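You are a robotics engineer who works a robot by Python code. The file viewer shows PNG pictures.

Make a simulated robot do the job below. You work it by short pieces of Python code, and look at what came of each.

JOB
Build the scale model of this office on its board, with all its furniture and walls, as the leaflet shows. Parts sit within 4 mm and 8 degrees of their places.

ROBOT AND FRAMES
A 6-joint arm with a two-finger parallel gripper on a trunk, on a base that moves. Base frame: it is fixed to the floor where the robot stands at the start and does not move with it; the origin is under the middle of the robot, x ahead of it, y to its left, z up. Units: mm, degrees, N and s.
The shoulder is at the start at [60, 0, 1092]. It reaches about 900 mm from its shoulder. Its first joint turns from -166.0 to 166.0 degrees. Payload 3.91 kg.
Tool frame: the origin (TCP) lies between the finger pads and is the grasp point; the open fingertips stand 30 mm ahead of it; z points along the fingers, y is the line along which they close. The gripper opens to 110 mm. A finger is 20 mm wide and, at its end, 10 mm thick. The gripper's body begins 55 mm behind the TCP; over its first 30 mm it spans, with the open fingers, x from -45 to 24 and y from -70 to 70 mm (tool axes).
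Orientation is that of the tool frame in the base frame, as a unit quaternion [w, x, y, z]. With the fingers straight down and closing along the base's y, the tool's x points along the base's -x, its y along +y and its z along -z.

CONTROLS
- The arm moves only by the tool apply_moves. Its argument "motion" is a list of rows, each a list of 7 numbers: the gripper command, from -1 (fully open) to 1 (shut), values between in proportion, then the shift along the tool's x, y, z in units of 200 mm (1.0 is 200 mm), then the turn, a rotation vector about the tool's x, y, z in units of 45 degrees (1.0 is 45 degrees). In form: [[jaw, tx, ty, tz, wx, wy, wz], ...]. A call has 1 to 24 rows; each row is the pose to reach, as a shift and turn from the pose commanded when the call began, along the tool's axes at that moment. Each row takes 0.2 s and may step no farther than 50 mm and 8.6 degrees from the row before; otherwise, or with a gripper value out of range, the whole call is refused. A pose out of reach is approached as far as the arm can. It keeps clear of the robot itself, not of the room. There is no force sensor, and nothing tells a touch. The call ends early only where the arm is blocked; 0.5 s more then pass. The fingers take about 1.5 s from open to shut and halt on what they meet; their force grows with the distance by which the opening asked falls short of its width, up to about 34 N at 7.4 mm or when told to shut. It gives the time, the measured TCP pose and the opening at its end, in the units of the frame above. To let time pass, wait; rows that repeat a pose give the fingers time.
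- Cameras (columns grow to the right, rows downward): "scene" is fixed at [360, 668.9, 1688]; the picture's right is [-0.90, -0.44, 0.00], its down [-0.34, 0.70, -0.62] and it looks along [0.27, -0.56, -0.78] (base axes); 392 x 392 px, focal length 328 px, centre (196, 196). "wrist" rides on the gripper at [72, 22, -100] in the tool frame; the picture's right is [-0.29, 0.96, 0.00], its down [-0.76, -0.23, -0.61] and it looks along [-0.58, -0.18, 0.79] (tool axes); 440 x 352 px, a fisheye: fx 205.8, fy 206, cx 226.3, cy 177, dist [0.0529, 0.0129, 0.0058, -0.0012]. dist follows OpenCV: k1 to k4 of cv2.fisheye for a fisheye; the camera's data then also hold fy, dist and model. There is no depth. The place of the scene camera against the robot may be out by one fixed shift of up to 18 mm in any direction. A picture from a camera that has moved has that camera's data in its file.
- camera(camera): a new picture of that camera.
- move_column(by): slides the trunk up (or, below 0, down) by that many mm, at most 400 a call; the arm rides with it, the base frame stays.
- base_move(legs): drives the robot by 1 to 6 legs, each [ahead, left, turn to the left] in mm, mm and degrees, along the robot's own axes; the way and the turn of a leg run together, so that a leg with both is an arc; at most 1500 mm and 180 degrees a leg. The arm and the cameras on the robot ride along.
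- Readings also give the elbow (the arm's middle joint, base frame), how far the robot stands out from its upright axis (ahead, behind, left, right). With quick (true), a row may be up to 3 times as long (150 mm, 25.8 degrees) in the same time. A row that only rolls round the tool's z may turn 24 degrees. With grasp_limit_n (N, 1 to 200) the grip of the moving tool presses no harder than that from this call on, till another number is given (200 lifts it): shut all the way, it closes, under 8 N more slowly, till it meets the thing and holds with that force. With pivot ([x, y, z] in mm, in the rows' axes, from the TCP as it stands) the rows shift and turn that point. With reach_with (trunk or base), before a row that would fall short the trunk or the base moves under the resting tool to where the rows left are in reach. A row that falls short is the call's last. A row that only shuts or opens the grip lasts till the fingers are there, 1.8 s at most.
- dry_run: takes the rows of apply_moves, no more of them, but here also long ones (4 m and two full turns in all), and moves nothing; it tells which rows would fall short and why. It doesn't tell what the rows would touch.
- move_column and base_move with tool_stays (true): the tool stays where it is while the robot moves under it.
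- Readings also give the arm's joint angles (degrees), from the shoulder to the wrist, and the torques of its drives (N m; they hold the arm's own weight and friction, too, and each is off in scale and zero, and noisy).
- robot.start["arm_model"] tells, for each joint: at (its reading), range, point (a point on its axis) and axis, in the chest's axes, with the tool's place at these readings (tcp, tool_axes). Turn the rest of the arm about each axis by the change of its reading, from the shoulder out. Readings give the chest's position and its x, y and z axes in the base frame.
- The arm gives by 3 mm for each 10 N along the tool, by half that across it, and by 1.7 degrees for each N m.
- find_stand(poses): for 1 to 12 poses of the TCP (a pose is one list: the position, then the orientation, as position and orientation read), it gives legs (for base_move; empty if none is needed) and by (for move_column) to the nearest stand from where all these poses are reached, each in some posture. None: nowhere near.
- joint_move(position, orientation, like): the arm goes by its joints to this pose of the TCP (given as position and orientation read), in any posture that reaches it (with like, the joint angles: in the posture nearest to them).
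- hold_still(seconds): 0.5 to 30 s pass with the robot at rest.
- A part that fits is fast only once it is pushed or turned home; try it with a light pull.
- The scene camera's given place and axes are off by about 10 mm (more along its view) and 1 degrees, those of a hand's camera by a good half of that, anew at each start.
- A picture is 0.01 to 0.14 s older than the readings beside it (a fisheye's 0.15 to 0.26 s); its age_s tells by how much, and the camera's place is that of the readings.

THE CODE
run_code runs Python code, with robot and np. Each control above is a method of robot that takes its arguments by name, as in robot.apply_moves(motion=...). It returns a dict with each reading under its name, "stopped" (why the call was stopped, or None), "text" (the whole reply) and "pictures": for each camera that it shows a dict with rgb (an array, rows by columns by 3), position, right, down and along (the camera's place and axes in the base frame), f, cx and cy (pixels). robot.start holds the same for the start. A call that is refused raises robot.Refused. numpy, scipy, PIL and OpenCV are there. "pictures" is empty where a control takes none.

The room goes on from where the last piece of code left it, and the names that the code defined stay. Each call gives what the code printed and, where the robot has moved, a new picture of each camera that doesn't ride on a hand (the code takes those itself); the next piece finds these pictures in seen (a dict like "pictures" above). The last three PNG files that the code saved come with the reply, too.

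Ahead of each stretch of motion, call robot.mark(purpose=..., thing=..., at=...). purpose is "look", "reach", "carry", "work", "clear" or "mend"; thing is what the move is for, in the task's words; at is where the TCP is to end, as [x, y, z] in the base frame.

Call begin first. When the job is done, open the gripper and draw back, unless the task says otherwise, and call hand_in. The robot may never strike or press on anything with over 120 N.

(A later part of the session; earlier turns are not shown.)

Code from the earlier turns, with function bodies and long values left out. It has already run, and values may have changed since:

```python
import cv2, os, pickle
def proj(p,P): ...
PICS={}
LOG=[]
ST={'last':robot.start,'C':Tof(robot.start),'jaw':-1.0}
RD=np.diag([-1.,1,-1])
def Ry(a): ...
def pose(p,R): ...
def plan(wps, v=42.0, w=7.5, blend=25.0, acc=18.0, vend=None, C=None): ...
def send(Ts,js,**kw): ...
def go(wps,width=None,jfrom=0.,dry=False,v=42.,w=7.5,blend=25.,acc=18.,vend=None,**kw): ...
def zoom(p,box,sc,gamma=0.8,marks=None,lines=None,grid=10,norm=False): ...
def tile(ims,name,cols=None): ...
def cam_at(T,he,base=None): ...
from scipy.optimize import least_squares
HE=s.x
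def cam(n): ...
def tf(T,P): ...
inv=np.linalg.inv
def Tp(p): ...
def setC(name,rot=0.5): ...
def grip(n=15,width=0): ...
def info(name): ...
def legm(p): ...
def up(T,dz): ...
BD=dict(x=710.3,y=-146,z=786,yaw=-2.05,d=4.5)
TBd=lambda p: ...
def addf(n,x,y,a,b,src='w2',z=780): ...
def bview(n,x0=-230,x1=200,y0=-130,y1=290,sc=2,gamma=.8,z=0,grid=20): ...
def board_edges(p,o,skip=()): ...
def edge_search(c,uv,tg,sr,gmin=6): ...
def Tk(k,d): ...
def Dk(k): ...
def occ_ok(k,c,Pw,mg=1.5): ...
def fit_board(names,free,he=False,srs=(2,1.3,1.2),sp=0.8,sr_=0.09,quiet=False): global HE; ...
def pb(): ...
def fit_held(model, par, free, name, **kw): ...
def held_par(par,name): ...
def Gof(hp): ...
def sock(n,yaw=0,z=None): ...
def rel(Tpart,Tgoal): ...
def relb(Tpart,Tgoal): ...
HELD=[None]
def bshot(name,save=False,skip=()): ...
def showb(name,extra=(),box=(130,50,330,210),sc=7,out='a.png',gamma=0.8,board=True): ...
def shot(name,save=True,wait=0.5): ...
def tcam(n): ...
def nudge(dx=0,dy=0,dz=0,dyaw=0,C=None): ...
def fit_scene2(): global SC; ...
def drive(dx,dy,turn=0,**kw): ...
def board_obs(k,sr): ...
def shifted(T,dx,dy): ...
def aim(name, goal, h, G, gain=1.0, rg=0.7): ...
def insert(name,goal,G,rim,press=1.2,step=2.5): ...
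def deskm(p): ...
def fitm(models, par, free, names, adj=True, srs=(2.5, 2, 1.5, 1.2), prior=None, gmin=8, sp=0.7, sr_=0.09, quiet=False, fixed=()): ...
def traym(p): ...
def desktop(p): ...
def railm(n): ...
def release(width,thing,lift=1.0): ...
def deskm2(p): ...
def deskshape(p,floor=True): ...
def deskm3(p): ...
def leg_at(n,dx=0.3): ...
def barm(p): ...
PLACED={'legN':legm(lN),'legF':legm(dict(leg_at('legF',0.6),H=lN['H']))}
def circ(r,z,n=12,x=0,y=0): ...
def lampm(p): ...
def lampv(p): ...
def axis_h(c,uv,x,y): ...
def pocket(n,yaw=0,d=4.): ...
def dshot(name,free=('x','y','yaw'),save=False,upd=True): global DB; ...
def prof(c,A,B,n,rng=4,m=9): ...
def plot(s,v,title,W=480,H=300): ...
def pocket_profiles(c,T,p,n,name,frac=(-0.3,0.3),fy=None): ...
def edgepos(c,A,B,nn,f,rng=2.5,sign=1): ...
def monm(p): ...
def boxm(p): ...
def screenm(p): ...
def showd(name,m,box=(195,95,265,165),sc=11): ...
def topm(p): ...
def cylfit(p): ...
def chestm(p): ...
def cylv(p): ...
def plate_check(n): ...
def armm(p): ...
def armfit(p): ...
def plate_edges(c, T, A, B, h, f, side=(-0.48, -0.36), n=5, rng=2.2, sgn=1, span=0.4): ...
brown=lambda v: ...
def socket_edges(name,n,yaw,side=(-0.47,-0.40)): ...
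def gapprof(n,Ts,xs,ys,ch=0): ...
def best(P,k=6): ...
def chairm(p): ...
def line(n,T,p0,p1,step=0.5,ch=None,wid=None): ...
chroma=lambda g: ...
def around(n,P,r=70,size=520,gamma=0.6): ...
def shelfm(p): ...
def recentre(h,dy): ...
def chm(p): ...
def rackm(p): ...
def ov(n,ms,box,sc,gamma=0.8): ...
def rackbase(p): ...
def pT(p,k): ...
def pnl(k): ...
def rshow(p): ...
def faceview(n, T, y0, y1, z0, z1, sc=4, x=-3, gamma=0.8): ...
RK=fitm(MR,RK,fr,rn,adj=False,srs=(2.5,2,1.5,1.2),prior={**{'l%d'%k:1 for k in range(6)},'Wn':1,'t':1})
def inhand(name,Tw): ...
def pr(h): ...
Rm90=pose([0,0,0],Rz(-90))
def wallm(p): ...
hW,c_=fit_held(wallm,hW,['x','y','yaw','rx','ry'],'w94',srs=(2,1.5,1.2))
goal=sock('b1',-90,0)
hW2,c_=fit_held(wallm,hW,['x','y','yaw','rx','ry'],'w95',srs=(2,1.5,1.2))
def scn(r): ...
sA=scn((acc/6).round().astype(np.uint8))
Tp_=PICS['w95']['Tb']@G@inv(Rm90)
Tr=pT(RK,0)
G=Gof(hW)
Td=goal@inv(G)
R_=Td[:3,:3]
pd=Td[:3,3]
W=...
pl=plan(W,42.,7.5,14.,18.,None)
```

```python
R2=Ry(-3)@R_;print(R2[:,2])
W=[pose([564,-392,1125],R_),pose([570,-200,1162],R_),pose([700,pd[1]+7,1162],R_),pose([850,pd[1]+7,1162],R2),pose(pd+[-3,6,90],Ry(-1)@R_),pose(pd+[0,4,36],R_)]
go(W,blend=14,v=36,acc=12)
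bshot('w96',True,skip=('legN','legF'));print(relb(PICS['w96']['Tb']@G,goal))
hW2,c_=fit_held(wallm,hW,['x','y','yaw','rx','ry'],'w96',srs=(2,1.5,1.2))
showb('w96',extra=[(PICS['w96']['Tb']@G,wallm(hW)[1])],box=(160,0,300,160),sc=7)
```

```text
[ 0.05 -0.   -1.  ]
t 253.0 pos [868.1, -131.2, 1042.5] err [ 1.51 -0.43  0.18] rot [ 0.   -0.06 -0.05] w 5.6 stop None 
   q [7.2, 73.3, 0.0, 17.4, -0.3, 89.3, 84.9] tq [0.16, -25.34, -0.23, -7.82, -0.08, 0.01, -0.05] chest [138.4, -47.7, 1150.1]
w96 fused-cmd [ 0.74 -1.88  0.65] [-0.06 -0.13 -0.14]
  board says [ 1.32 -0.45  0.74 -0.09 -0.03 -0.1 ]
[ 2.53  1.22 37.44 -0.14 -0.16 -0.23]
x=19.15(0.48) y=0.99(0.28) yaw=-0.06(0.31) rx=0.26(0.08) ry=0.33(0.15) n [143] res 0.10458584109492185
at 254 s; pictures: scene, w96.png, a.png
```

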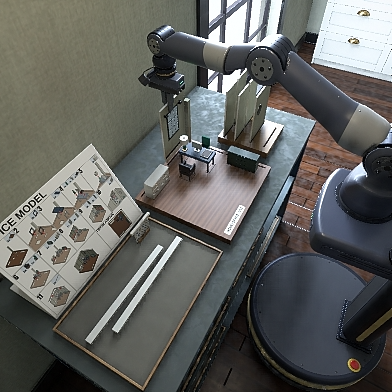

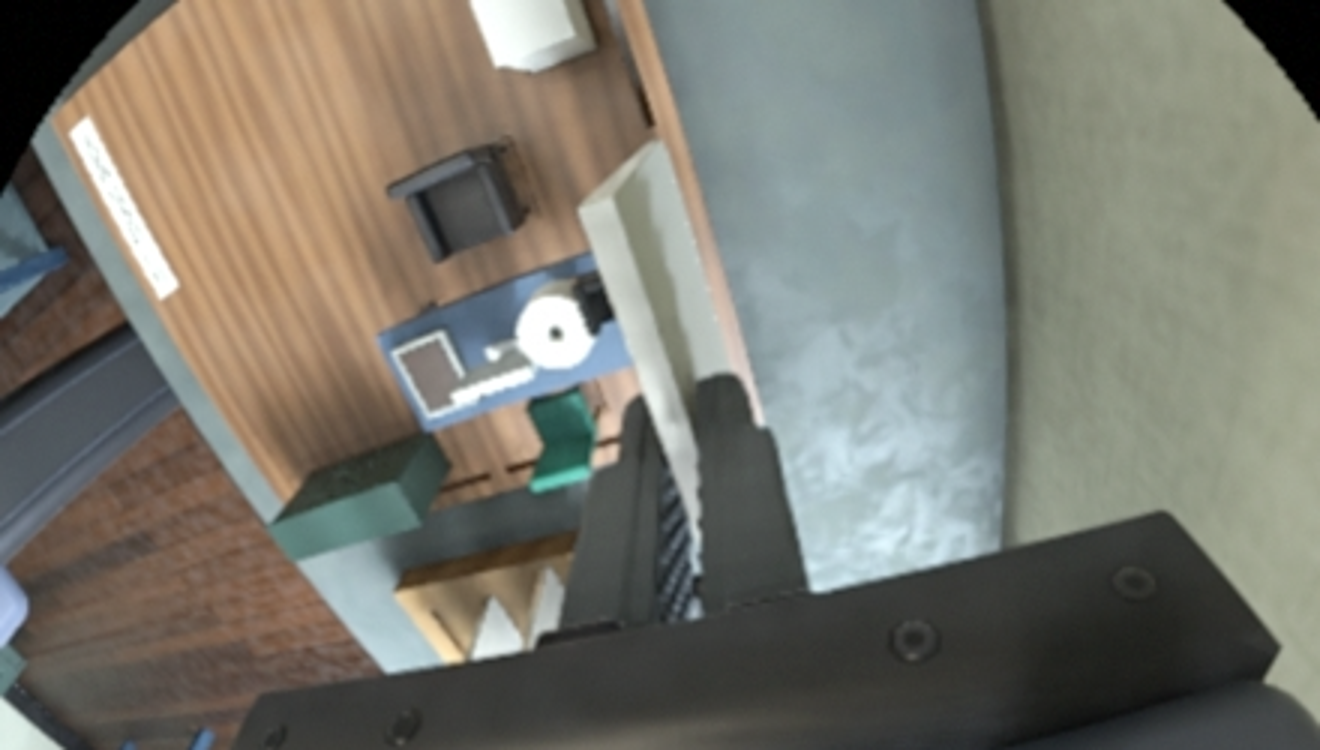

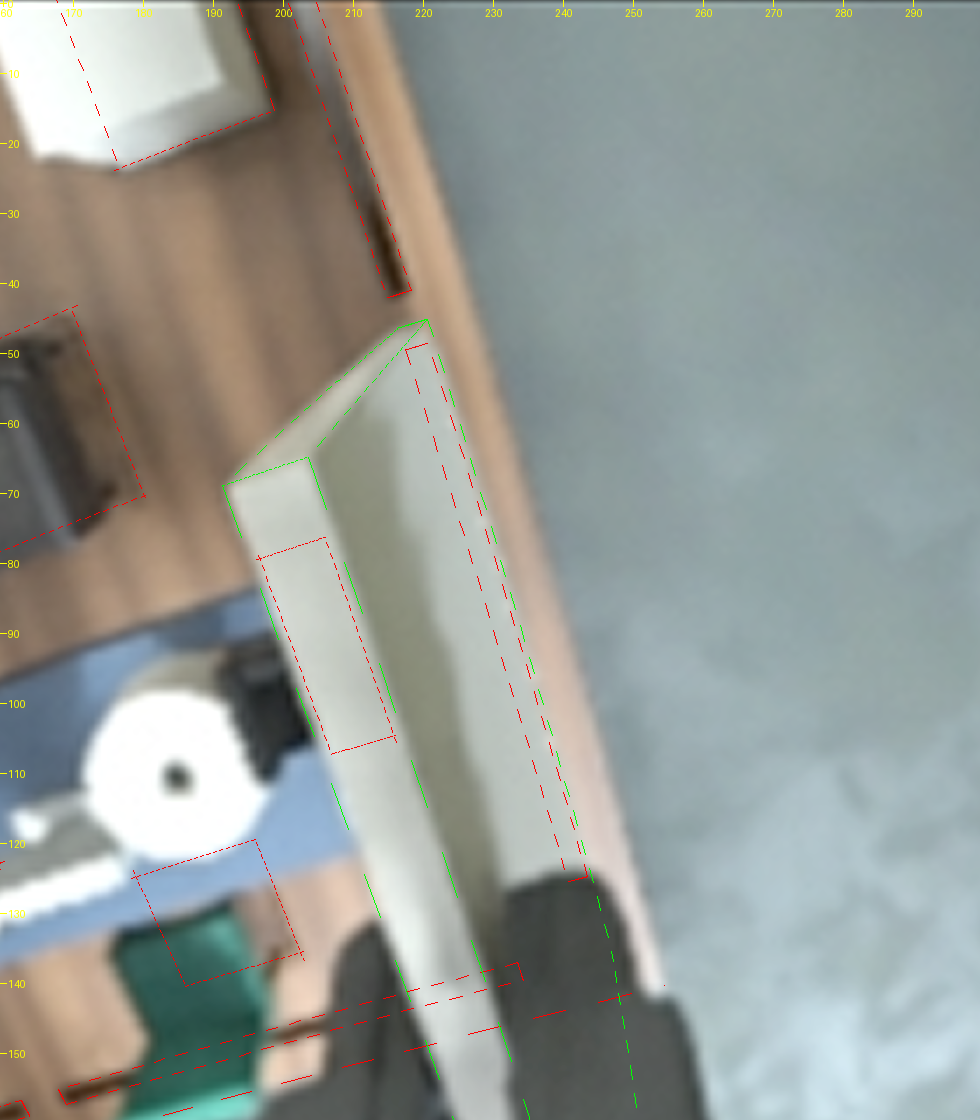

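```python
from scipy.special import erf
def lin(c): 
    if 'lin' not in c: c['lin']=((c['rgb']/255.)**2.2).astype(np.float32)
    return c['lin']
def sprof(c,T,p,d,wid,rng=5.,step=0.2):
    s=np.arange(-rng,rng+1e-6,step);g=0;L=((c['rgb']/255.)**2.2).astype(np.float32);nw=max(3,int(np.linalg.norm(wid)*2))
    for k in np.linspace(-1,1,nw):
        uv=proj(c,tf(T,np.array(p,float)+s[:,None]*np.array(d,float)+k*np.array(wid,float))).astype(np.float32);g=g+cv2.remap(L,uv[:,0][None],uv[:,1][None],cv2.INTER_CUBIC)[0]/nw
    return s,g
def stepfit(c,T,p,d,wid,rng=4.5):
    s,g=sprof(c,T,p,d,wid,rng)
    def res(x):
        A=np.c_[np.ones_like(s),erf((s-x[0])/x[1])];return (g-A@np.linalg.lstsq(A,g,rcond=None)[0]).ravel()
    r=least_squares(res,[0,1.5],bounds=([-rng*.7,0.3],[rng*.7,4]));return r.x[0]
def slotfit(c,T,p,d,wid,rng=7.,w0=6.):
    s,g=sprof(c,T,p,d,wid,rng)
    def res(x):
        A=np.c_[np.ones_like(s),erf((s-x[0]+x[2]/2)/x[1]),erf((s-x[0]-x[2]/2)/x[1])];return (g-A@np.linalg.lstsq(A,g,rcond=None)[0]).ravel()
    r=least_squares(res,[0,1.5,w0],bounds=([-3,0.3,3],[3,4,9]));return np.round(r.x,2)
TB=TBd(BD);X,Y,Z=np.eye(3)
# reference values from the close pictures
for n in('w87','w90','w24','w66'):
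    c=cam(n);print(n,'b2',slotfit(c,TB,(155.7,92,0),X,8*Y),'edge %.2f'%stepfit(c,TB,(170.9,92,0),X,8*Y),'b2 end %.2f'%stepfit(c,TB,(155.7,79,0),Y,1.2*X,3.5),'b1 end %.2f'%stepfit(c,TB,(155.7,66,0),Y,1.2*X,3.5))
for n in('w80','w83'):
    c=cam(n);print(n,'r3',slotfit(c,TB,(-176,-96.6,0),Y,6*X),'end %.2f'%stepfit(c,TB,(-186,-96.6,0),X,1.2*Y,3.5))
c=cam('w96');print('b2',slotfit(c,TB,(155.7,88,0),X,5*Y),'end %.2f'%stepfit(c,TB,(155.7,79,0),Y,1.2*X),'edge',[round(stepfit(c,TB,(170.9,y,0),X,10*Y),2) for y in(130,100,70,40,10,-20,-50)])
Tw=PICS['w96']['Tb']@G
print('panel bottom back edge',[round(stepfit(c,Tw,(x,3.05,0),Y,10*X),2) for x in(-60,-40,-20,0,20,40)])
print('panel end',[round(stepfit(c,Tw,(-75.6,3.05,z),X,10*Z,3.5*(315-z)/315),2) for z in(20,50,100,150,200)])
```

```text
w87 b2 [-0.03  0.82  6.52] edge -0.34 b2 end -0.06 b1 end 0.78
w90 b2 [-0.06  0.72  6.5 ] edge -0.39 b2 end 0.09 b1 end 0.83
w24 b2 [-0.14  1.12  6.52] edge -0.42 b2 end -0.39 b1 end 0.03
w66 b2 [-0.14  1.24  6.69] edge -0.47 b2 end 0.23 b1 end 0.27
w80 r3 [-0.06  0.9   6.71] end 0.70
w83 r3 [-0.03  0.81  6.67] end -0.22
b2 [-0.15  1.3   6.02] end -0.55 edge [np.float64(-0.48), np.float64(-0.7), np.float64(-0.98), np.float64(-1.39), np.float64(-1.61), np.float64(-1.13), np.float64(-0.52)]
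panel bottom back edge [np.float64(-0.27), np.float64(-0.23), np.float64(-0.14), np.float64(0.07), np.float64(-0.2), np.float64(-0.77)]
panel end [np.float64(0.62), np.float64(-0.04), np.float64(-1.67), np.float64(-0.82), np.float64(-0.23)]
at 254 s; pictures: none, as the robot has not moved
```

```python
bview('w96',130,195,-110,150,6,grid=10).save('a.png')
for y in(130,100,70,40,10,-20,-50):
    s,g=sprof(c,TB,(170,y,0),X,10*Y,8,1);print(y,(g[:,0]*100).round().astype(int),(g[:,2]*100).round().astype(int))
```

```text
130 [32 32 34 37 40 43 44 41 32 21 14 12 11 11 12 12 12] [10  9 10 11 12 14 16 16 15 13 12 12 14 15 15 16 16]
100 [42 42 43 47 51 54 54 48 36 23 15 13 12 12 13 13 13] [16 15 16 17 19 20 22 22 18 14 13 14 16 17 17 18 18]
70 [36 38 41 45 49 50 48 41 32 23 18 15 15 15 15 15 15] [14 14 16 18 19 20 21 20 18 16 16 17 18 19 20 20 20]
40 [36 39 43 46 48 47 43 36 28 21 17 15 15 15 15 15 16] [18 18 19 20 21 21 20 19 17 16 17 18 19 20 21 21 21]
10 [41 44 47 48 48 45 41 36 29 24 20 19 18 18 18 19 19] [25 26 27 27 27 27 26 24 23 22 22 24 25 26 26 26 26]
-20 [59 61 61 60 58 55 52 46 38 29 24 22 21 20 20 20 20] [38 37 37 36 36 35 34 33 30 27 26 27 28 29 29 29 29]
-50 [66 66 65 62 61 60 59 54 44 33 26 21 20 20 19 19 19] [49 48 46 45 44 45 45 43 38 32 28 27 27 28 28 28 29]
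at 254 s; pictures: a.png
```

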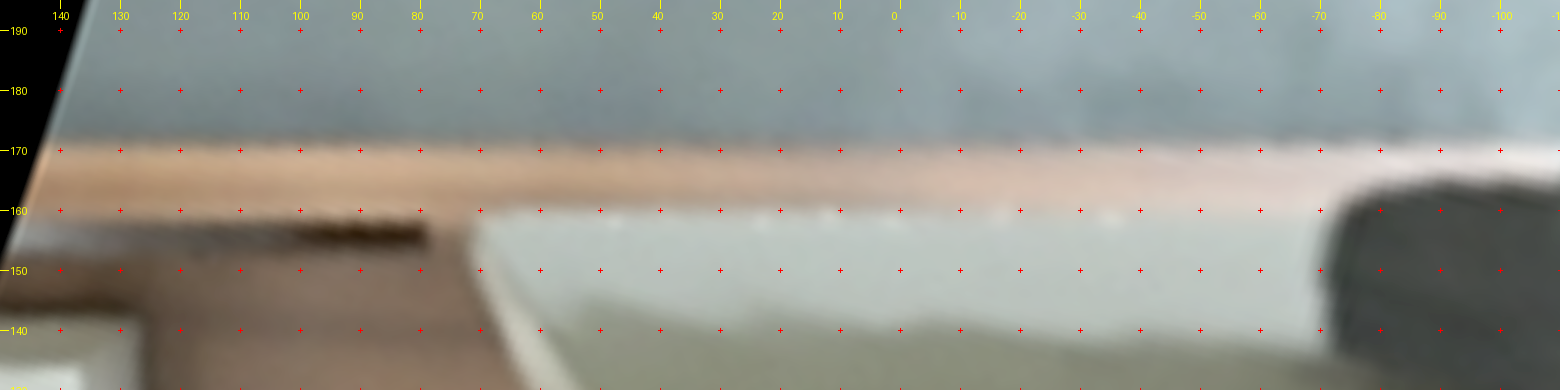

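```python
Th=Tp(hW)
for n in('w94','w95','w96'):
    c_=cam_at(pose([0,0,0],RD),HE,PICS[n])
    s,g=sprof(c_,Th,(-75.6,0,0),X,1.0*Y,6,0.5);print(n,'B',(g[:,2]*100).round().astype(int));print('    R',(g[:,0]*100).round().astype(int))
    print('   top end %.2f'%stepfit(c_,Th,(-75.6,0,215),X,1.5*Y,1.2),'top sides %.2f %.2f'%(stepfit(c_,Th,(-68,-3.05,215),Y,4*X,1.3),stepfit(c_,Th,(-68,3.05,215),Y,4*X,1.3)),
      'front vertical',[round(stepfit(c_,Th,(-75.6,-3.05,z),X,8*Z,2.5*(315-z)/215),2) for z in(20,60,100,150,190)])
print(s)
tile([ov(cam_at(pose([0,0,0],RD),HE,PICS[n]),[],(188,35,232,79),13) for n in('w94','w95','w96')],'a.png')
```

```text
w94 B [ 8  8  8  8  8  8  8  8  8  8  8  9 11 15 19 25 32 39 46 52 56 59 62 64 65]
    R [18 18 17 17 17 17 17 16 16 16 16 16 18 21 25 30 35 41 45 50 53 55 57 58 59]
   top end 0.05 top sides 0.20 -0.48 front vertical [np.float64(2.4), np.float64(2.08), np.float64(-0.0), np.float64(0.14), np.float64(0.05)]
w95 B [12 13 13 13 13 13 13 13 13 13 13 13 14 18 24 32 42 53 62 70 76 80 83 86 87]
    R [30 31 31 31 31 31 31 30 30 29 28 27 26 29 33 41 50 59 66 73 78 80 82 83 83]
   top end 0.11 top sides 0.29 -0.37 front vertical [np.float64(2.4), np.float64(-0.33), np.float64(0.54), np.float64(0.14), np.float64(0.04)]
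w96 B [ 5  7  9  9 10 10  9 10 10 10 11 12 14 17 20 24 28 32 36 38 40 41 41 42 42]
    R [14 18 21 23 24 24 24 24 23 24 24 24 26 28 30 34 37 40 42 44 44 44 44 44 44]
   top end 0.00 top sides 0.26 -0.14 front vertical [np.float64(0.24), np.float64(-0.08), np.float64(0.1), np.float64(0.15), np.float64(0.07)]
[-6.  -5.5 -5.  -4.5 -4.  -3.5 -3.  -2.5 -2.  -1.5 -1.  -0.5  0.   0.5  1.   1.5  2.   2.5  3.   3.5  4.   4.5  5.   5.5  6. ]
at 254 s; pictures: a.png
```

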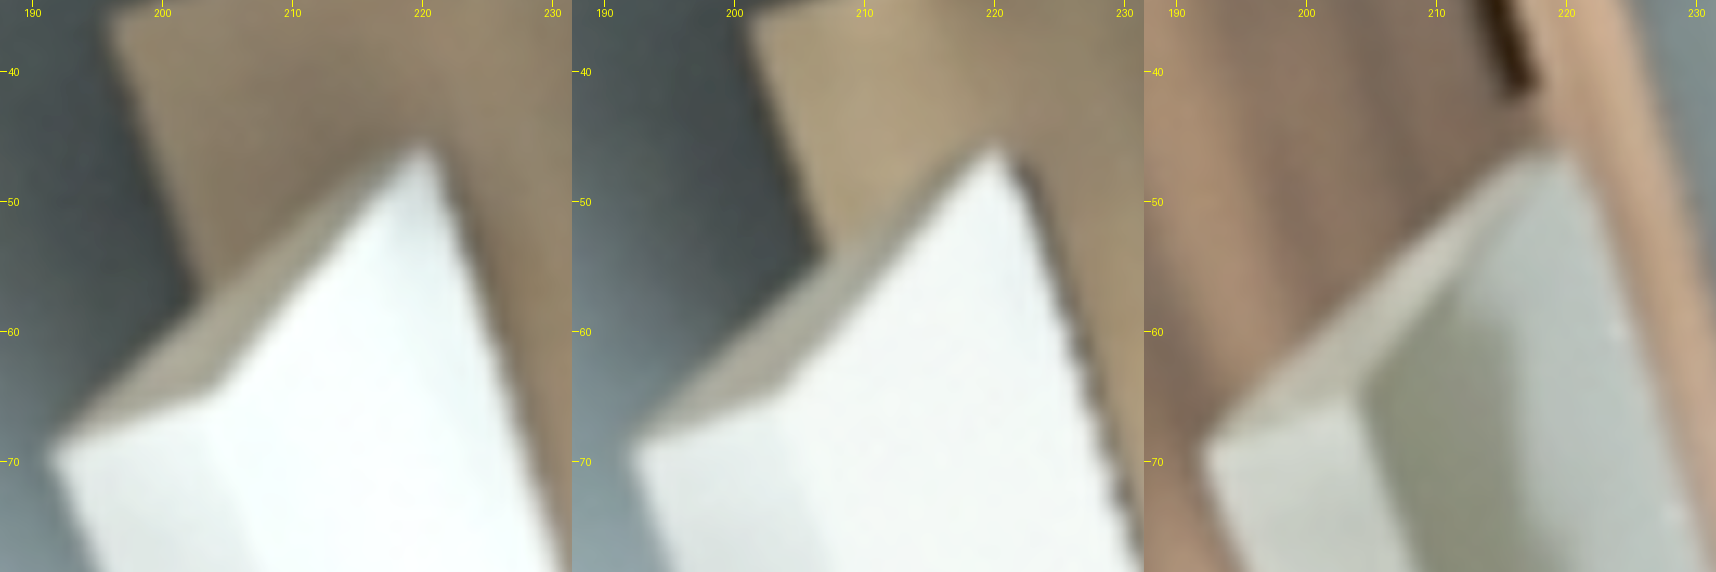

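```python
hW.update(x=19.65,ry=0.12,y=1.05,t=5.7,W=150.7,yaw=0.0);G=Gof(hW);HELD[0]=(G,wallm(hW)[1])
BD.update(b1_x=155.65,b2_x=155.62,b3_x=155.62,b1_y=-3.9);goal=sock('b1',-90,0)
def wallcheck(n,slot,nxt,W,ref=True):
    c=cam(n);TB=TBd(BD);Tw=PICS[n]['Tb']@G;r=relb(Tw,goal);out='rel %s'%r
    if nxt:
        y0=BD[nxt+'_y']-38.55;sf=slotfit(c,TB,(BD[nxt+'_x'],y0+9,0),X,5*Y);e=stepfit(c,TB,(BD[nxt+'_x'],y0,0),Y,1.2*X)
        out+=' | next slot dx %.2f w %.1f dy %.2f'%(sf[0],sf[2],e)
    ys=BD[slot+'_y']+np.linspace(-W/2+25,W/2+30,5)
    out+=' | edge %s'%np.round([stepfit(c,TB,(170.4,y,0),X,10*Y,3.5) for y in ys],2)
    out+=' | panel %s'%np.round([stepfit(c,Tw,(x,2.85,0),Y,8*X,4) for x in np.linspace(-W/2+14,W/2-35,4)],2)
    print(out);return r
wallcheck('w96','b1','b2',150.7)
T=aim('w96',shifted(goal,0,-0.5),24,G,0.75)
m_=T.copy();m_[2,3]=(T[2,3]+ST['C'][2,3])/2
go([m_,T],v=10,blend=3)
bshot('w97',skip=('legN','legF'));wallcheck('w97','b1','b2',150.7)
bview('w97',130,195,-110,150,6,grid=10).save('a.png')
```

```text
rel [ 2.65  1.1  37.44 -0.27 -0.16 -0.16] | next slot dx -0.07 w 6.0 dy -0.56 | edge [-0.11 -0.63 -1.15 -0.6  -0.22] | panel [ 0.12  0.24  0.34 -0.47]
t 254.2 pos [866.3, -133.3, 1030.8] err [ 1.46 -0.85  1.85] rot [-0.11 -0.25 -0.16] w 5.6 stop None 
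   q [7.4, 73.1, 0.0, 20.0, -0.2, 86.9, 84.7] tq [0.87, -23.9, -0.21, -7.11, -0.36, -0.06, 0.01] chest [138.3, -47.6, 1150.2]
w97 fused-cmd [ 0.86 -0.96  1.16] [-0.15 -0.27 -0.27]
  board says [ 0.76 -1.03  0.83 -0.16 -0.01 -0.09]
rel [ 0.56 -0.21 24.65 -0.24 -0.18 -0.17] | next slot dx -0.07 w 5.9 dy -0.96 | edge [-0.12 -0.7  -1.29 -0.55 -0.22] | panel [ 0.31  0.17  0.31 -1.33]
at 255 s; pictures: scene, a.png
```

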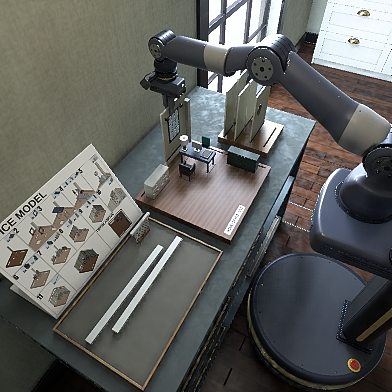

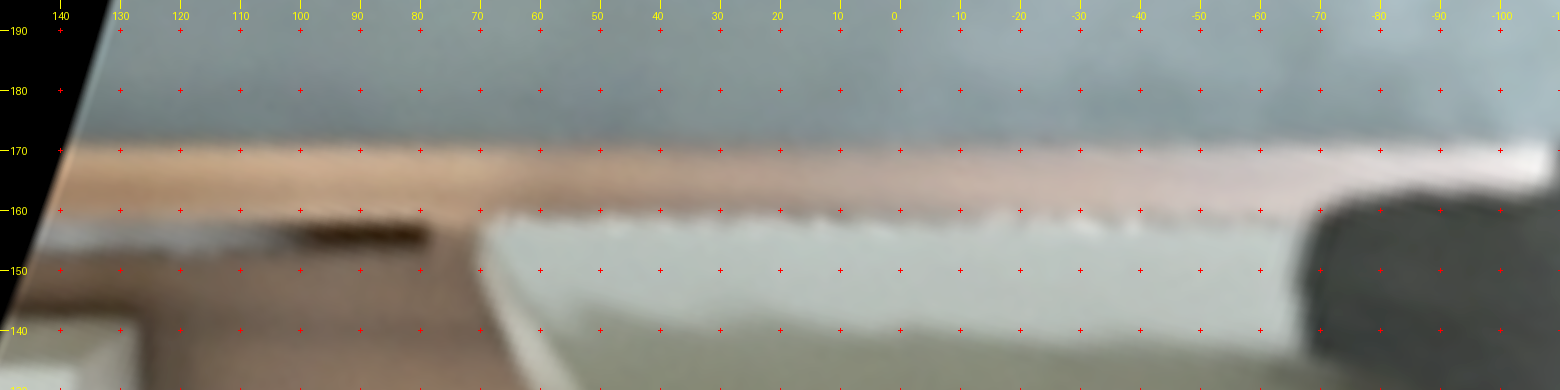

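```python
def tq(n=6):
    v=[robot.camera(camera='scene').get('joint torques') for k in range(n)]
    if v[0] is None: return None
    v=np.array(v);print('tq',v.mean(0).round(2),'sd',v.std(0).round(2));return v.mean(0)
print(ST['last']['joint torques']);print(robot.camera(camera='scene').keys());tq()
for n in('w95','w96','w97'): print(n,PICS[n].keys())
hW3,c_=fit_held(wallm,hW,['x','y','yaw','rx','ry'],'w97',srs=(2,1.5,1.2));hW3,c_=fit_held(wallm,hW,['x','y','yaw','rx','ry'],'w96',srs=(2,1.5,1.2))
```

```text
[1.1, -23.75, -0.25, -6.82, -0.34, -0.07, -0.06]
dict_keys(['stopped', 'text', 'taken', 'pictures'])
w95 dict_keys(['position', 'right', 'down', 'along', 'f', 'cx', 'cy', 'fy', 'dist', 'model', 'age_s', 'rgb', 'T', 'width', 'Tf', 'Tb', 'C', 'g'])
w96 dict_keys(['position', 'right', 'down', 'along', 'f', 'cx', 'cy', 'fy', 'dist', 'model', 'age_s', 'rgb', 'T', 'width', 'Tf', 'Tb', 'C', 'g', 'held', 'placed', 'skip'])
w97 dict_keys(['position', 'right', 'down', 'along', 'f', 'cx', 'cy', 'fy', 'dist', 'model', 'age_s', 'rgb', 'T', 'width', 'Tf', 'Tb', 'C', 'g', 'held', 'placed', 'skip'])
x=18.61(0.49) y=1.36(0.32) yaw=-0.03(0.32) rx=0.32(0.09) ry=0.41(0.15) n [144] res 0.1891377145503941
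x=18.65(0.49) y=1.28(0.29) yaw=0.05(0.31) rx=0.29(0.08) ry=0.40(0.15) n [140] res 0.12976376393961164
at 255 s; pictures: none, as the robot has not moved
```

```python
PO=dict(x=155.7,y=-96.6,a=20,b=20,H=215,rx=0,ry=0)
def postm(p): return TBd(BD)@Tp(dict(x=p['x'],y=p['y'],z=0,yaw=0,rx=p['rx'],ry=p['ry'])),[(-p['a']/2,p['a']/2,-p['b']/2,p['b']/2,0,p['H'])]
tile([ov('w91',[postm(PO)],(360,45,440,125),9),ov('w22',[postm(PO)],(110,160,190,240),9),ov('w47',[postm(PO)],(130,150,210,230),9),ov('w39',[postm(PO)],(110,155,190,235),9),ov('w1',[postm(PO)],(190,170,270,250),9),ov('s0',[postm(PO)],(160,90,225,155),11)],'a.png',3)
```

```text
at 255 s; pictures: none, as the robot has not moved
```

```python
tile([ov('w91',[postm(PO)],(360,45,440,125),7),ov('w22',[postm(PO)],(110,160,190,240),7),ov('w47',[postm(PO)],(130,150,210,230),7),ov('w39',[postm(PO)],(110,155,190,235),7),ov('w1',[postm(PO)],(190,170,270,250),7),ov('s0',[postm(PO)],(160,90,225,155),8.6)],'c.png',3)
```

```text
at 255 s; pictures: c.png
```

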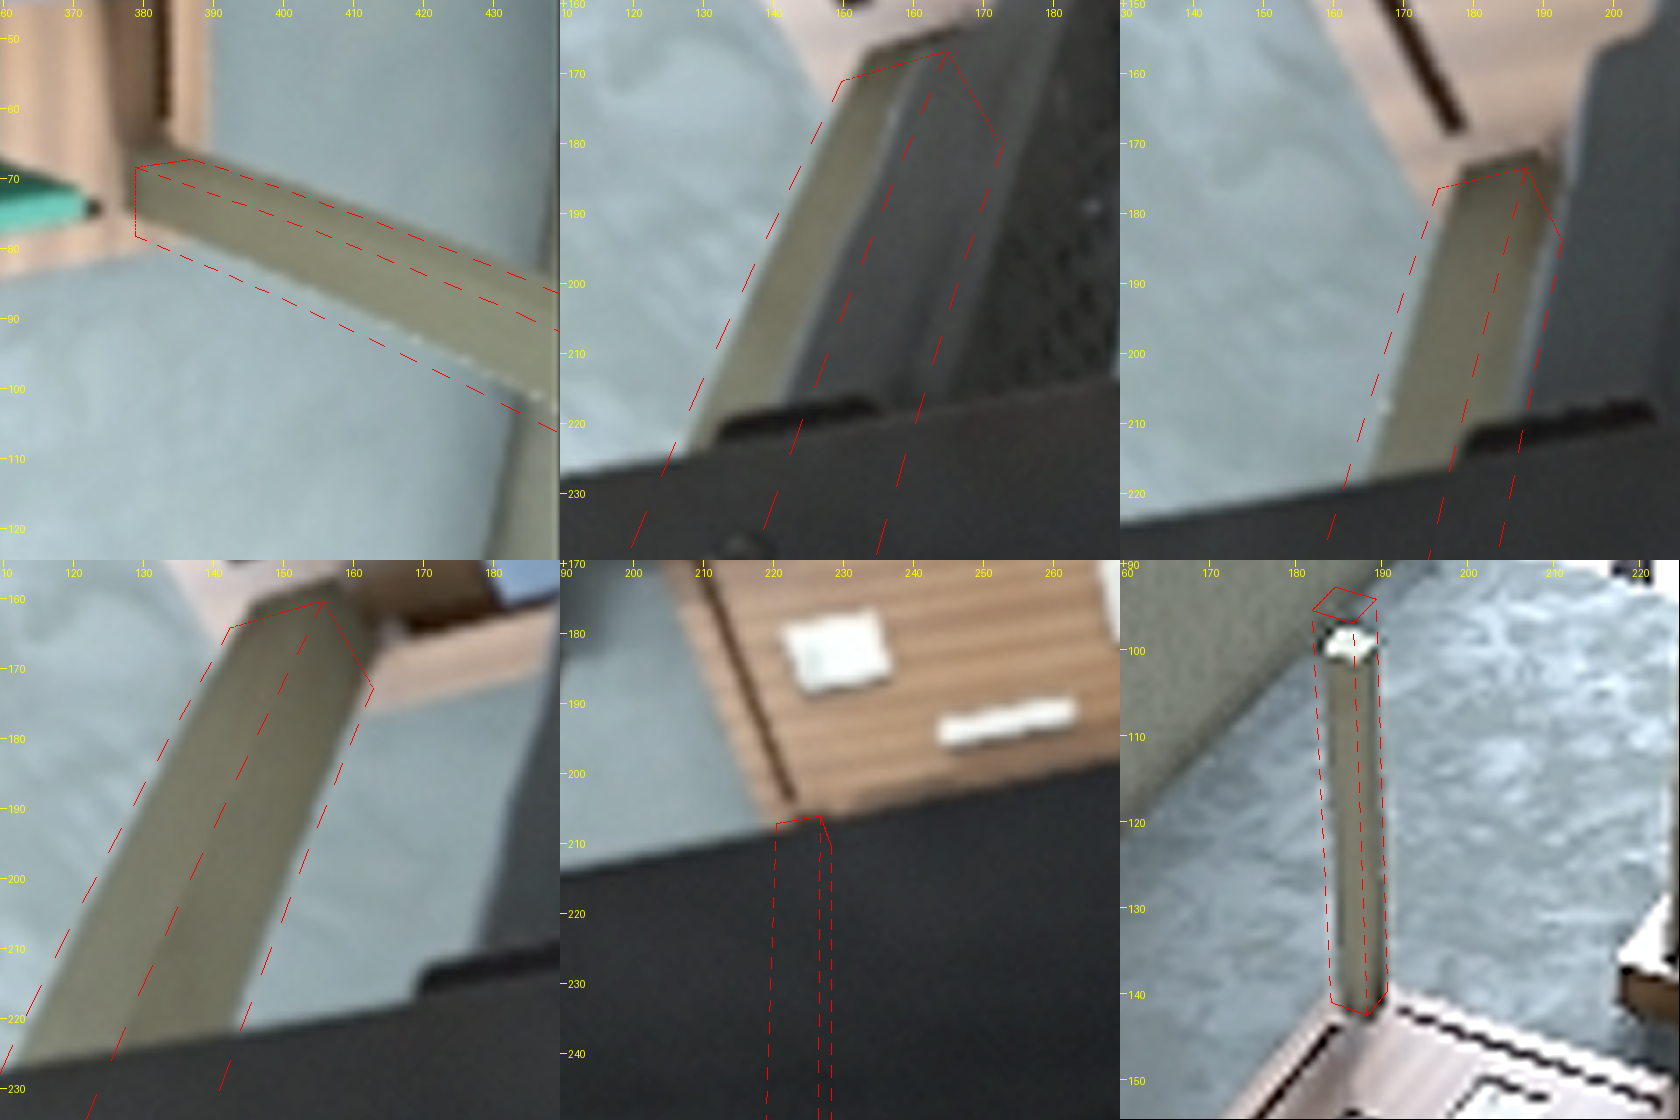

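```python
PO.update(x=150.5,y=-91,a=18,b=18,H=200)
PO=fitm([postm],PO,['x','y','a','b','H'],['w91','w22','w24','w47','w39','w2','w52','w58','w29','s0'],adj=False,srs=(3,2,1.5,1.2))
print(PO['x']-PO['a']/2,PO['x']+PO['a']/2,PO['y']-PO['b']/2,PO['y']+PO['b']/2)
tile([ov('w91',[postm(PO)],(360,45,440,125),7),ov('w22',[postm(PO)],(110,160,190,240),7),ov('w47',[postm(PO)],(130,150,210,230),7),ov('w39',[postm(PO)],(110,155,190,235),7),ov('w2',[postm(PO)],(110,180,190,260),7),ov('s0',[postm(PO)],(160,90,225,155),8.6)],'d.png',3)
```

```text
x=149.98(0.19) y=-90.47(0.16) a=17.61(0.31) b=17.49(0.23) H=199.99(5.00) res 0.15
   w91 101 
   w22 42 
   w24 37 
   w47 30 
   w39 104 
   w2 3 
   w58 31 
   w29 12 
   s0 56 
141.17492422034124 158.7799830983869 -99.21152802098351 -81.72314022465449
at 255 s; pictures: d.png
```

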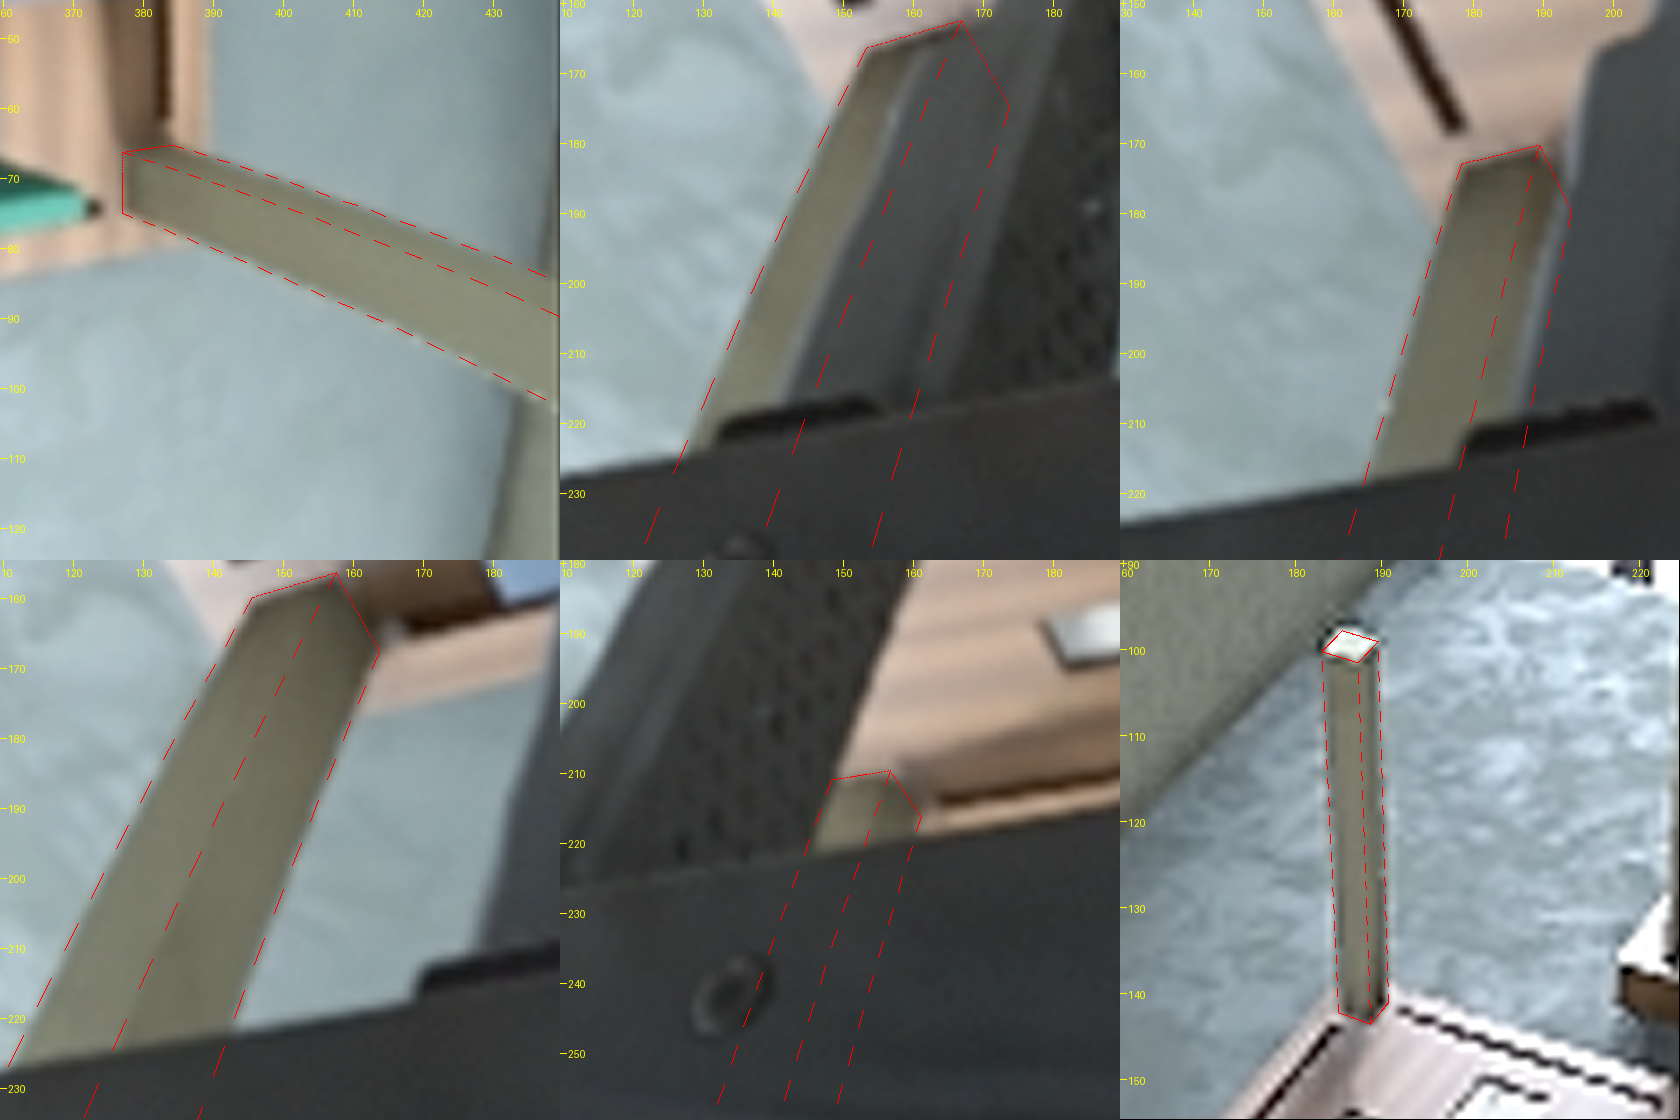

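```python
Q=np.array([r['joint angles'] for _,r in LOG]);TQ=np.array([r['joint torques'] for _,r in LOG]);tt=np.array([r['time_s'] for _,r in LOG])
def feats(q):
    q=np.radians(np.atleast_2d(q));a=q[:,1];b=a+q[:,3];return np.c_[np.ones(len(a)),np.sin(a),np.cos(a),np.sin(b),np.cos(b)]
F=feats(Q);ok=(np.abs(Q[:,1]+Q[:,3]+Q[:,5]-180)<3)
GM={}
for j in (1,3):
    w=ok.copy()
    for it in range(5):
        k=np.linalg.lstsq(F[w],TQ[w,j],rcond=None)[0];e=TQ[:,j]-F@k;w=ok&(np.abs(e)<(1.0 if j==1 else 0.6))
    GM[j]=k;print(j,k,e[w].std())
for i in range(len(LOG)-48,len(LOG)):
    print(tt[i],LOG[i][1]['position'],LOG[i][1]['width'],'j1 %.2f j2 %.2f j4 %.2f j5 %.2f j6 %.2f'%(TQ[i,0],TQ[i,1]-F[i]@GM[1],TQ[i,3]-F[i]@GM[3],TQ[i,4],TQ[i,5]))
```

```text
1 [  2.32 -21.22   0.29  -7.39  -1.19] 0.40929646071843107
3 [ 0.18 -0.6  -0.62 -6.87 -0.9 ] 0.22506670147501773
138.9 [757.8, 290.9, 806.3] 41.4 j1 -0.05 j2 0.21 j4 0.15 j5 -0.12 j6 -0.07
140.5 [757.8, 292.3, 806.5] 29.1 j1 0.23 j2 0.47 j4 -0.29 j5 -0.09 j6 0.06
144.9 [765.2, -121.3, 953.8] 29.1 j1 -0.15 j2 0.30 j4 0.02 j5 -0.11 j6 -0.04
148.0 [809.9, -133.5, 942.2] 29.1 j1 -0.08 j2 -0.10 j4 0.33 j5 -0.06 j6 -0.11
149.2 [812.6, -129.5, 941.0] 29.1 j1 0.01 j2 0.64 j4 -0.26 j5 -0.10 j6 0.09
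150.7 [811.9, -130.2, 936.2] 29.1 j1 0.36 j2 -0.41 j4 0.21 j5 -0.08 j6 -0.10
152.2 [813.0, -130.8, 928.2] 29.1 j1 0.20 j2 3.06 j4 0.95 j5 -0.08 j6 -0.18
153.4 [814.1, -130.9, 927.0] 44.1 j1 0.29 j2 -0.15 j4 0.30 j5 -0.06 j6 -0.06
156.1 [754.8, 201.2, 932.8] 68.6 j1 0.55 j2 0.14 j4 -0.48 j5 0.02 j6 0.06
161.2 [787.9, 523.4, 897.0] 68.6 j1 -0.07 j2 0.78 j4 -0.22 j5 -0.07 j6 0.07
163.5 [789.3, 524.4, 827.3] 62.2 j1 -0.10 j2 -0.24 j4 0.03 j5 -0.07 j6 -0.09
165.6 [790.1, 525.8, 827.3] 45.9 j1 0.84 j2 0.58 j4 -0.07 j5 -0.15 j6 0.06
170.8 [770.1, -70.4, 867.3] 45.9 j1 0.05 j2 -0.49 j4 -0.02 j5 -0.13 j6 -0.08
172.2 [769.7, -69.3, 851.8] 45.9 j1 0.55 j2 -0.72 j4 0.05 j5 -0.07 j6 -0.08
173.4 [771.0, -71.7, 852.0] 45.9 j1 0.08 j2 -0.66 j4 0.00 j5 -0.11 j6 -0.10
175.0 [771.1, -73.1, 844.6] 45.9 j1 2.60 j2 0.63 j4 0.65 j5 -0.72 j6 0.16
176.3 [770.8, -75.5, 845.8] 61.6 j1 -0.20 j2 0.06 j4 0.05 j5 -0.16 j6 -0.01
181.3 [661.7, 549.9, 901.5] 31.7 j1 0.04 j2 0.28 j4 0.06 j5 -0.07 j6 0.07
183.2 [660.4, 552.2, 848.3] 21.6 j1 0.10 j2 0.29 j4 -0.17 j5 -0.03 j6 0.01
185.2 [660.8, 552.0, 848.3] 7.1 j1 0.46 j2 -0.11 j4 0.16 j5 -0.03 j6 -0.08
191.0 [762.1, -221.8, 886.1] 7.1 j1 0.08 j2 -0.31 j4 0.06 j5 -0.12 j6 -0.05
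192.3 [765.4, -216.7, 873.6] 7.1 j1 0.27 j2 -0.43 j4 -0.04 j5 -0.05 j6 -0.07
193.3 [765.1, -218.2, 872.3] 7.1 j1 0.29 j2 -0.48 j4 -0.03 j5 -0.05 j6 -0.06
194.9 [764.4, -218.0, 865.0] 7.1 j1 0.65 j2 1.36 j4 0.21 j5 -0.23 j6 0.16
195.9 [763.6, -217.0, 864.2] 22.1 j1 0.09 j2 -0.09 j4 -0.18 j5 -0.14 j6 0.07
200.9 [594.0, 512.9, 892.3] 58.0 j1 0.33 j2 -0.41 j4 0.25 j5 -0.03 j6 -0.09
202.5 [595.9, 506.1, 842.4] 50.4 j1 0.61 j2 0.32 j4 0.17 j5 -0.08 j6 -0.08
204.4 [595.7, 506.0, 842.8] 33.7 j1 0.00 j2 0.46 j4 -0.29 j5 0.01 j6 0.08
209.8 [590.2, -210.1, 882.7] 33.7 j1 -0.08 j2 -0.69 j4 -0.07 j5 -0.13 j6 -0.04
211.1 [590.9, -207.8, 867.6] 33.7 j1 0.13 j2 -0.94 j4 -0.10 j5 -0.13 j6 -0.04
212.0 [591.7, -206.8, 866.3] 33.7 j1 -0.17 j2 -0.09 j4 -0.34 j5 -0.17 j6 0.05
213.8 [591.8, -207.6, 860.7] 33.7 j1 -0.12 j2 1.72 j4 0.28 j5 -0.22 j6 -0.10
215.0 [591.5, -207.8, 861.2] 49.7 j1 0.45 j2 0.61 j4 -0.03 j5 -0.01 j6 0.10
219.3 [778.5, 374.7, 891.8] 57.6 j1 0.28 j2 0.37 j4 -0.13 j5 -0.04 j6 0.06
220.9 [780.5, 374.3, 842.5] 51.9 j1 0.06 j2 -0.19 j4 0.27 j5 -0.06 j6 -0.09
222.7 [777.9, 374.8, 841.6] 35.8 j1 -0.22 j2 0.09 j4 -0.12 j5 -0.10 j6 0.04
226.9 [839.0, 21.9, 881.3] 35.8 j1 -0.10 j2 -0.73 j4 -0.21 j5 -0.15 j6 -0.07
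228.2 [838.1, 21.2, 866.3] 35.8 j1 0.29 j2 -0.44 j4 0.13 j5 -0.09 j6 -0.10
229.0 [838.4, 22.3, 866.3] 35.8 j1 -0.04 j2 -0.40 j4 -0.59 j5 -0.16 j6 -0.08
230.7 [838.3, 22.5, 860.3] 35.8 j1 -1.03 j2 2.02 j4 0.18 j5 0.33 j6 -0.32
232.0 [840.1, 23.3, 859.0] 51.7 j1 0.34 j2 -0.17 j4 0.20 j5 -0.03 j6 -0.03
235.1 [714.5, -79.1, 990.9] 34.3 j1 -0.21 j2 0.46 j4 -0.13 j5 -0.15 j6 0.08
238.5 [565.9, -182.5, 1005.2] 34.3 j1 -0.14 j2 0.22 j4 0.15 j5 -0.04 j6 -0.07
244.2 [562.6, -397.3, 1007.3] 23.8 j1 0.17 j2 -0.45 j4 0.27 j5 0.00 j6 -0.09
245.4 [564.9, -398.4, 1007.2] 5.6 j1 -0.06 j2 -0.01 j4 -0.29 j5 -0.11 j6 -0.05
247.6 [564.0, -397.6, 1066.6] 5.6 j1 0.25 j2 0.01 j4 -0.07 j5 -0.05 j6 -0.06
253.0 [868.1, -131.2, 1042.5] 5.6 j1 0.16 j2 -0.04 j4 -0.38 j5 -0.08 j6 0.01
254.2 [866.3, -133.3, 1030.8] 5.6 j1 0.87 j2 1.32 j4 0.29 j5 -0.36 j6 -0.06
at 255 s; pictures: none, as the robot has not moved
```

```python
def tqr(r=None):
    r=r or ST['last'];f=feats(np.array(r['joint angles']))[0];t=r['joint torques']
    print('   j1 %.2f j2 %.2f j4 %.2f j5 %.2f j6 %.2f'%(t[0],t[1]-f@GM[1],t[3]-f@GM[3],t[4],t[5]))
send([nudge(0,0,2.5),nudge(-0.5,-0.2,3.5,0.12)],[ST['jaw']]*2);tqr()
bshot('w98',skip=('legN','legF'));tqr();wallcheck('w98','b1','b2',150.7)
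```

```text
t 255.7 pos [864.5, -134.1, 1031.7] err [ 0.17 -1.47 -0.75] rot [ 0.05 -0.09  0.2 ] w 5.6 stop None 
   q [7.5, 73.1, 0.0, 19.7, 0.1, 87.6, 84.1] tq [0.38, -24.68, -0.25, -7.17, -0.14, 0.04, 0.01] chest [138.3, -47.7, 1150.1]
   j1 0.38 j2 0.54 j4 0.23 j5 -0.14 j6 0.04
w98 fused-cmd [-0.   -1.81 -0.92] [ 0.05 -0.05  0.14]
  board says [ 0.84 -0.19  1.14 -0.05  0.04 -0.16]
   j1 0.37 j2 0.23 j4 0.16 j5 -0.10 j6 -0.07
rel [-1.64  0.71 26.28  0.06  0.11  0.28] | next slot dx -0.38 w 5.8 dy -1.09 | edge [-0.42 -0.96 -1.46 -0.76 -0.55] | panel [-0.01  0.04 -0.5  -1.01]
at 256 s; pictures: scene
```

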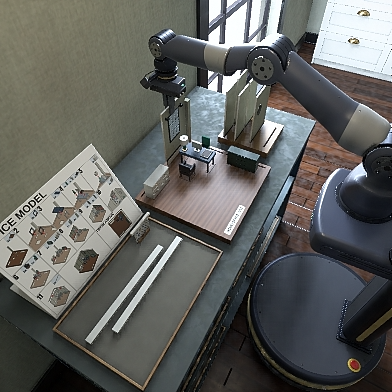

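```python
send([nudge(0.95,-1.3,0,-0.15)],[ST['jaw']])
bshot('w99',skip=('legN','legF'));tqr();wallcheck('w99','b1','b2',150.7)
```

```text
t 256.6 pos [865.7, -136.1, 1031.0] err [ 0.46 -2.14 -1.45] rot [ 0.3  -0.01 -0.3 ] w 5.6 stop None 
   q [7.7, 73.6, 0.0, 18.7, 0.1, 88.1, 84.5] tq [1.13, -25.86, -0.3, -7.2, -0.19, -0.08, -0.02] chest [138.4, -47.7, 1150.1]
w99 fused-cmd [ 0.19 -2.01 -0.78] [ 0.25  0.02 -0.19]
  board says [ 0.9  -0.55  0.93 -0.1  -0.   -0.19]
   j1 0.67 j2 -0.79 j4 0.09 j5 -0.41 j6 -0.12
rel [-0.7  -0.61 26.17  0.2   0.13 -0.23] | next slot dx -0.35 w 6.0 dy -0.93 | edge [-0.49 -1.   -1.44 -0.77 -0.4 ] | panel [-0.12 -0.42 -0.3  -1.24]
at 257 s; pictures: scene
```

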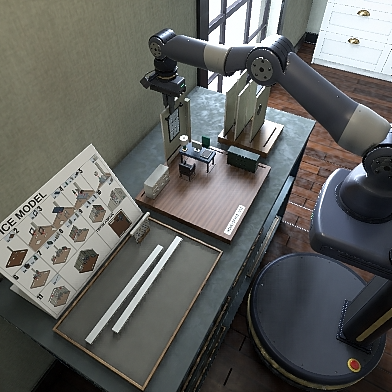

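```python
a=nudge(0.45,0.25,0,0.1)
send([a,up(a,-2.5),up(a,-5)],[ST['jaw']]*3);tqr()
bshot('w100',skip=('legN','legF'));tqr();wallcheck('w100','b1','b2',150.7)
```

```text
t 258.2 pos [865.5, -134.5, 1027.1] err [-0.2  -0.77 -0.35] rot [-0.11 -0.25 -0.23] w 5.6 stop None 
   q [7.4, 73.4, 0.0, 20.1, -0.2, 86.6, 84.6] tq [0.67, -25.71, -0.33, -7.16, -0.03, 0.04, -0.02] chest [138.5, -47.8, 1150.1]
   j1 0.67 j2 -0.47 j4 0.22 j5 -0.03 j6 0.04
w100 fused-cmd [-0.74 -0.6  -0.64] [-0.16 -0.27 -0.25]
  board says [ 1.3  -0.29  0.81 -0.08 -0.02 -0.11]
   j1 -0.50 j2 -0.54 j4 0.36 j5 -0.12 j6 0.01
rel [ 0.43 -0.15 21.31 -0.17 -0.19 -0.11] | next slot dx -0.10 w 5.9 dy -0.69 | edge [-0.07 -0.75 -1.28 -0.56 -0.27] | panel [0.36 0.08 0.48 1.6 ]
at 259 s; pictures: scene
```

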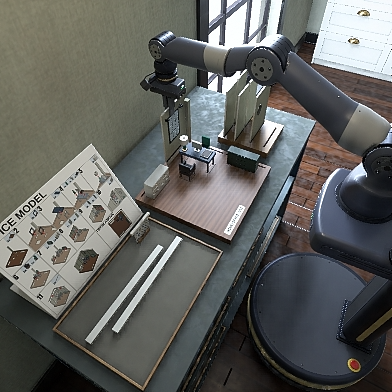

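```python
a=nudge(-0.45,0.0,0,0.05)
send([a,up(a,-2),up(a,-4),up(a,-6)],[ST['jaw']]*4);tqr()
bshot('w101',skip=('legN','legF'));tqr();wallcheck('w101','b1','b2',150.7)
tile([bview(n,140,180,-90,110,7,grid=10) for n in('w98','w99','w100','w101')],'c.png',1)
```

```text
t 259.8 pos [865.3, -135.1, 1019.3] err [ 0.05 -1.39 -2.15] rot [-0.03 -0.33 -0.29] w 5.6 stop None 
   q [7.5, 73.6, 0.0, 20.8, -0.1, 85.7, 84.5] tq [0.93, -25.56, -0.26, -7.38, -0.1, 0.15, -0.02] chest [138.4, -47.7, 1150.1]
   j1 0.93 j2 -0.33 j4 -0.02 j5 -0.10 j6 0.15
w101 fused-cmd [ 0.66 -1.25 -1.58] [-0.02 -0.3  -0.33]
  board says [ 0.17 -0.46  1.18 -0.08  0.06 -0.08]
   j1 0.30 j2 0.11 j4 -0.25 j5 -0.23 j6 0.10
rel [ 0.07 -0.44 14.7  -0.04 -0.13 -0.1 ] | next slot dx -0.18 w 5.9 dy -1.02 | edge [-0.25 -0.84 -1.24 -0.7  -0.38] | panel [ 0.23  0.15 -0.32  0.29]
at 260 s; pictures: scene, c.png
```

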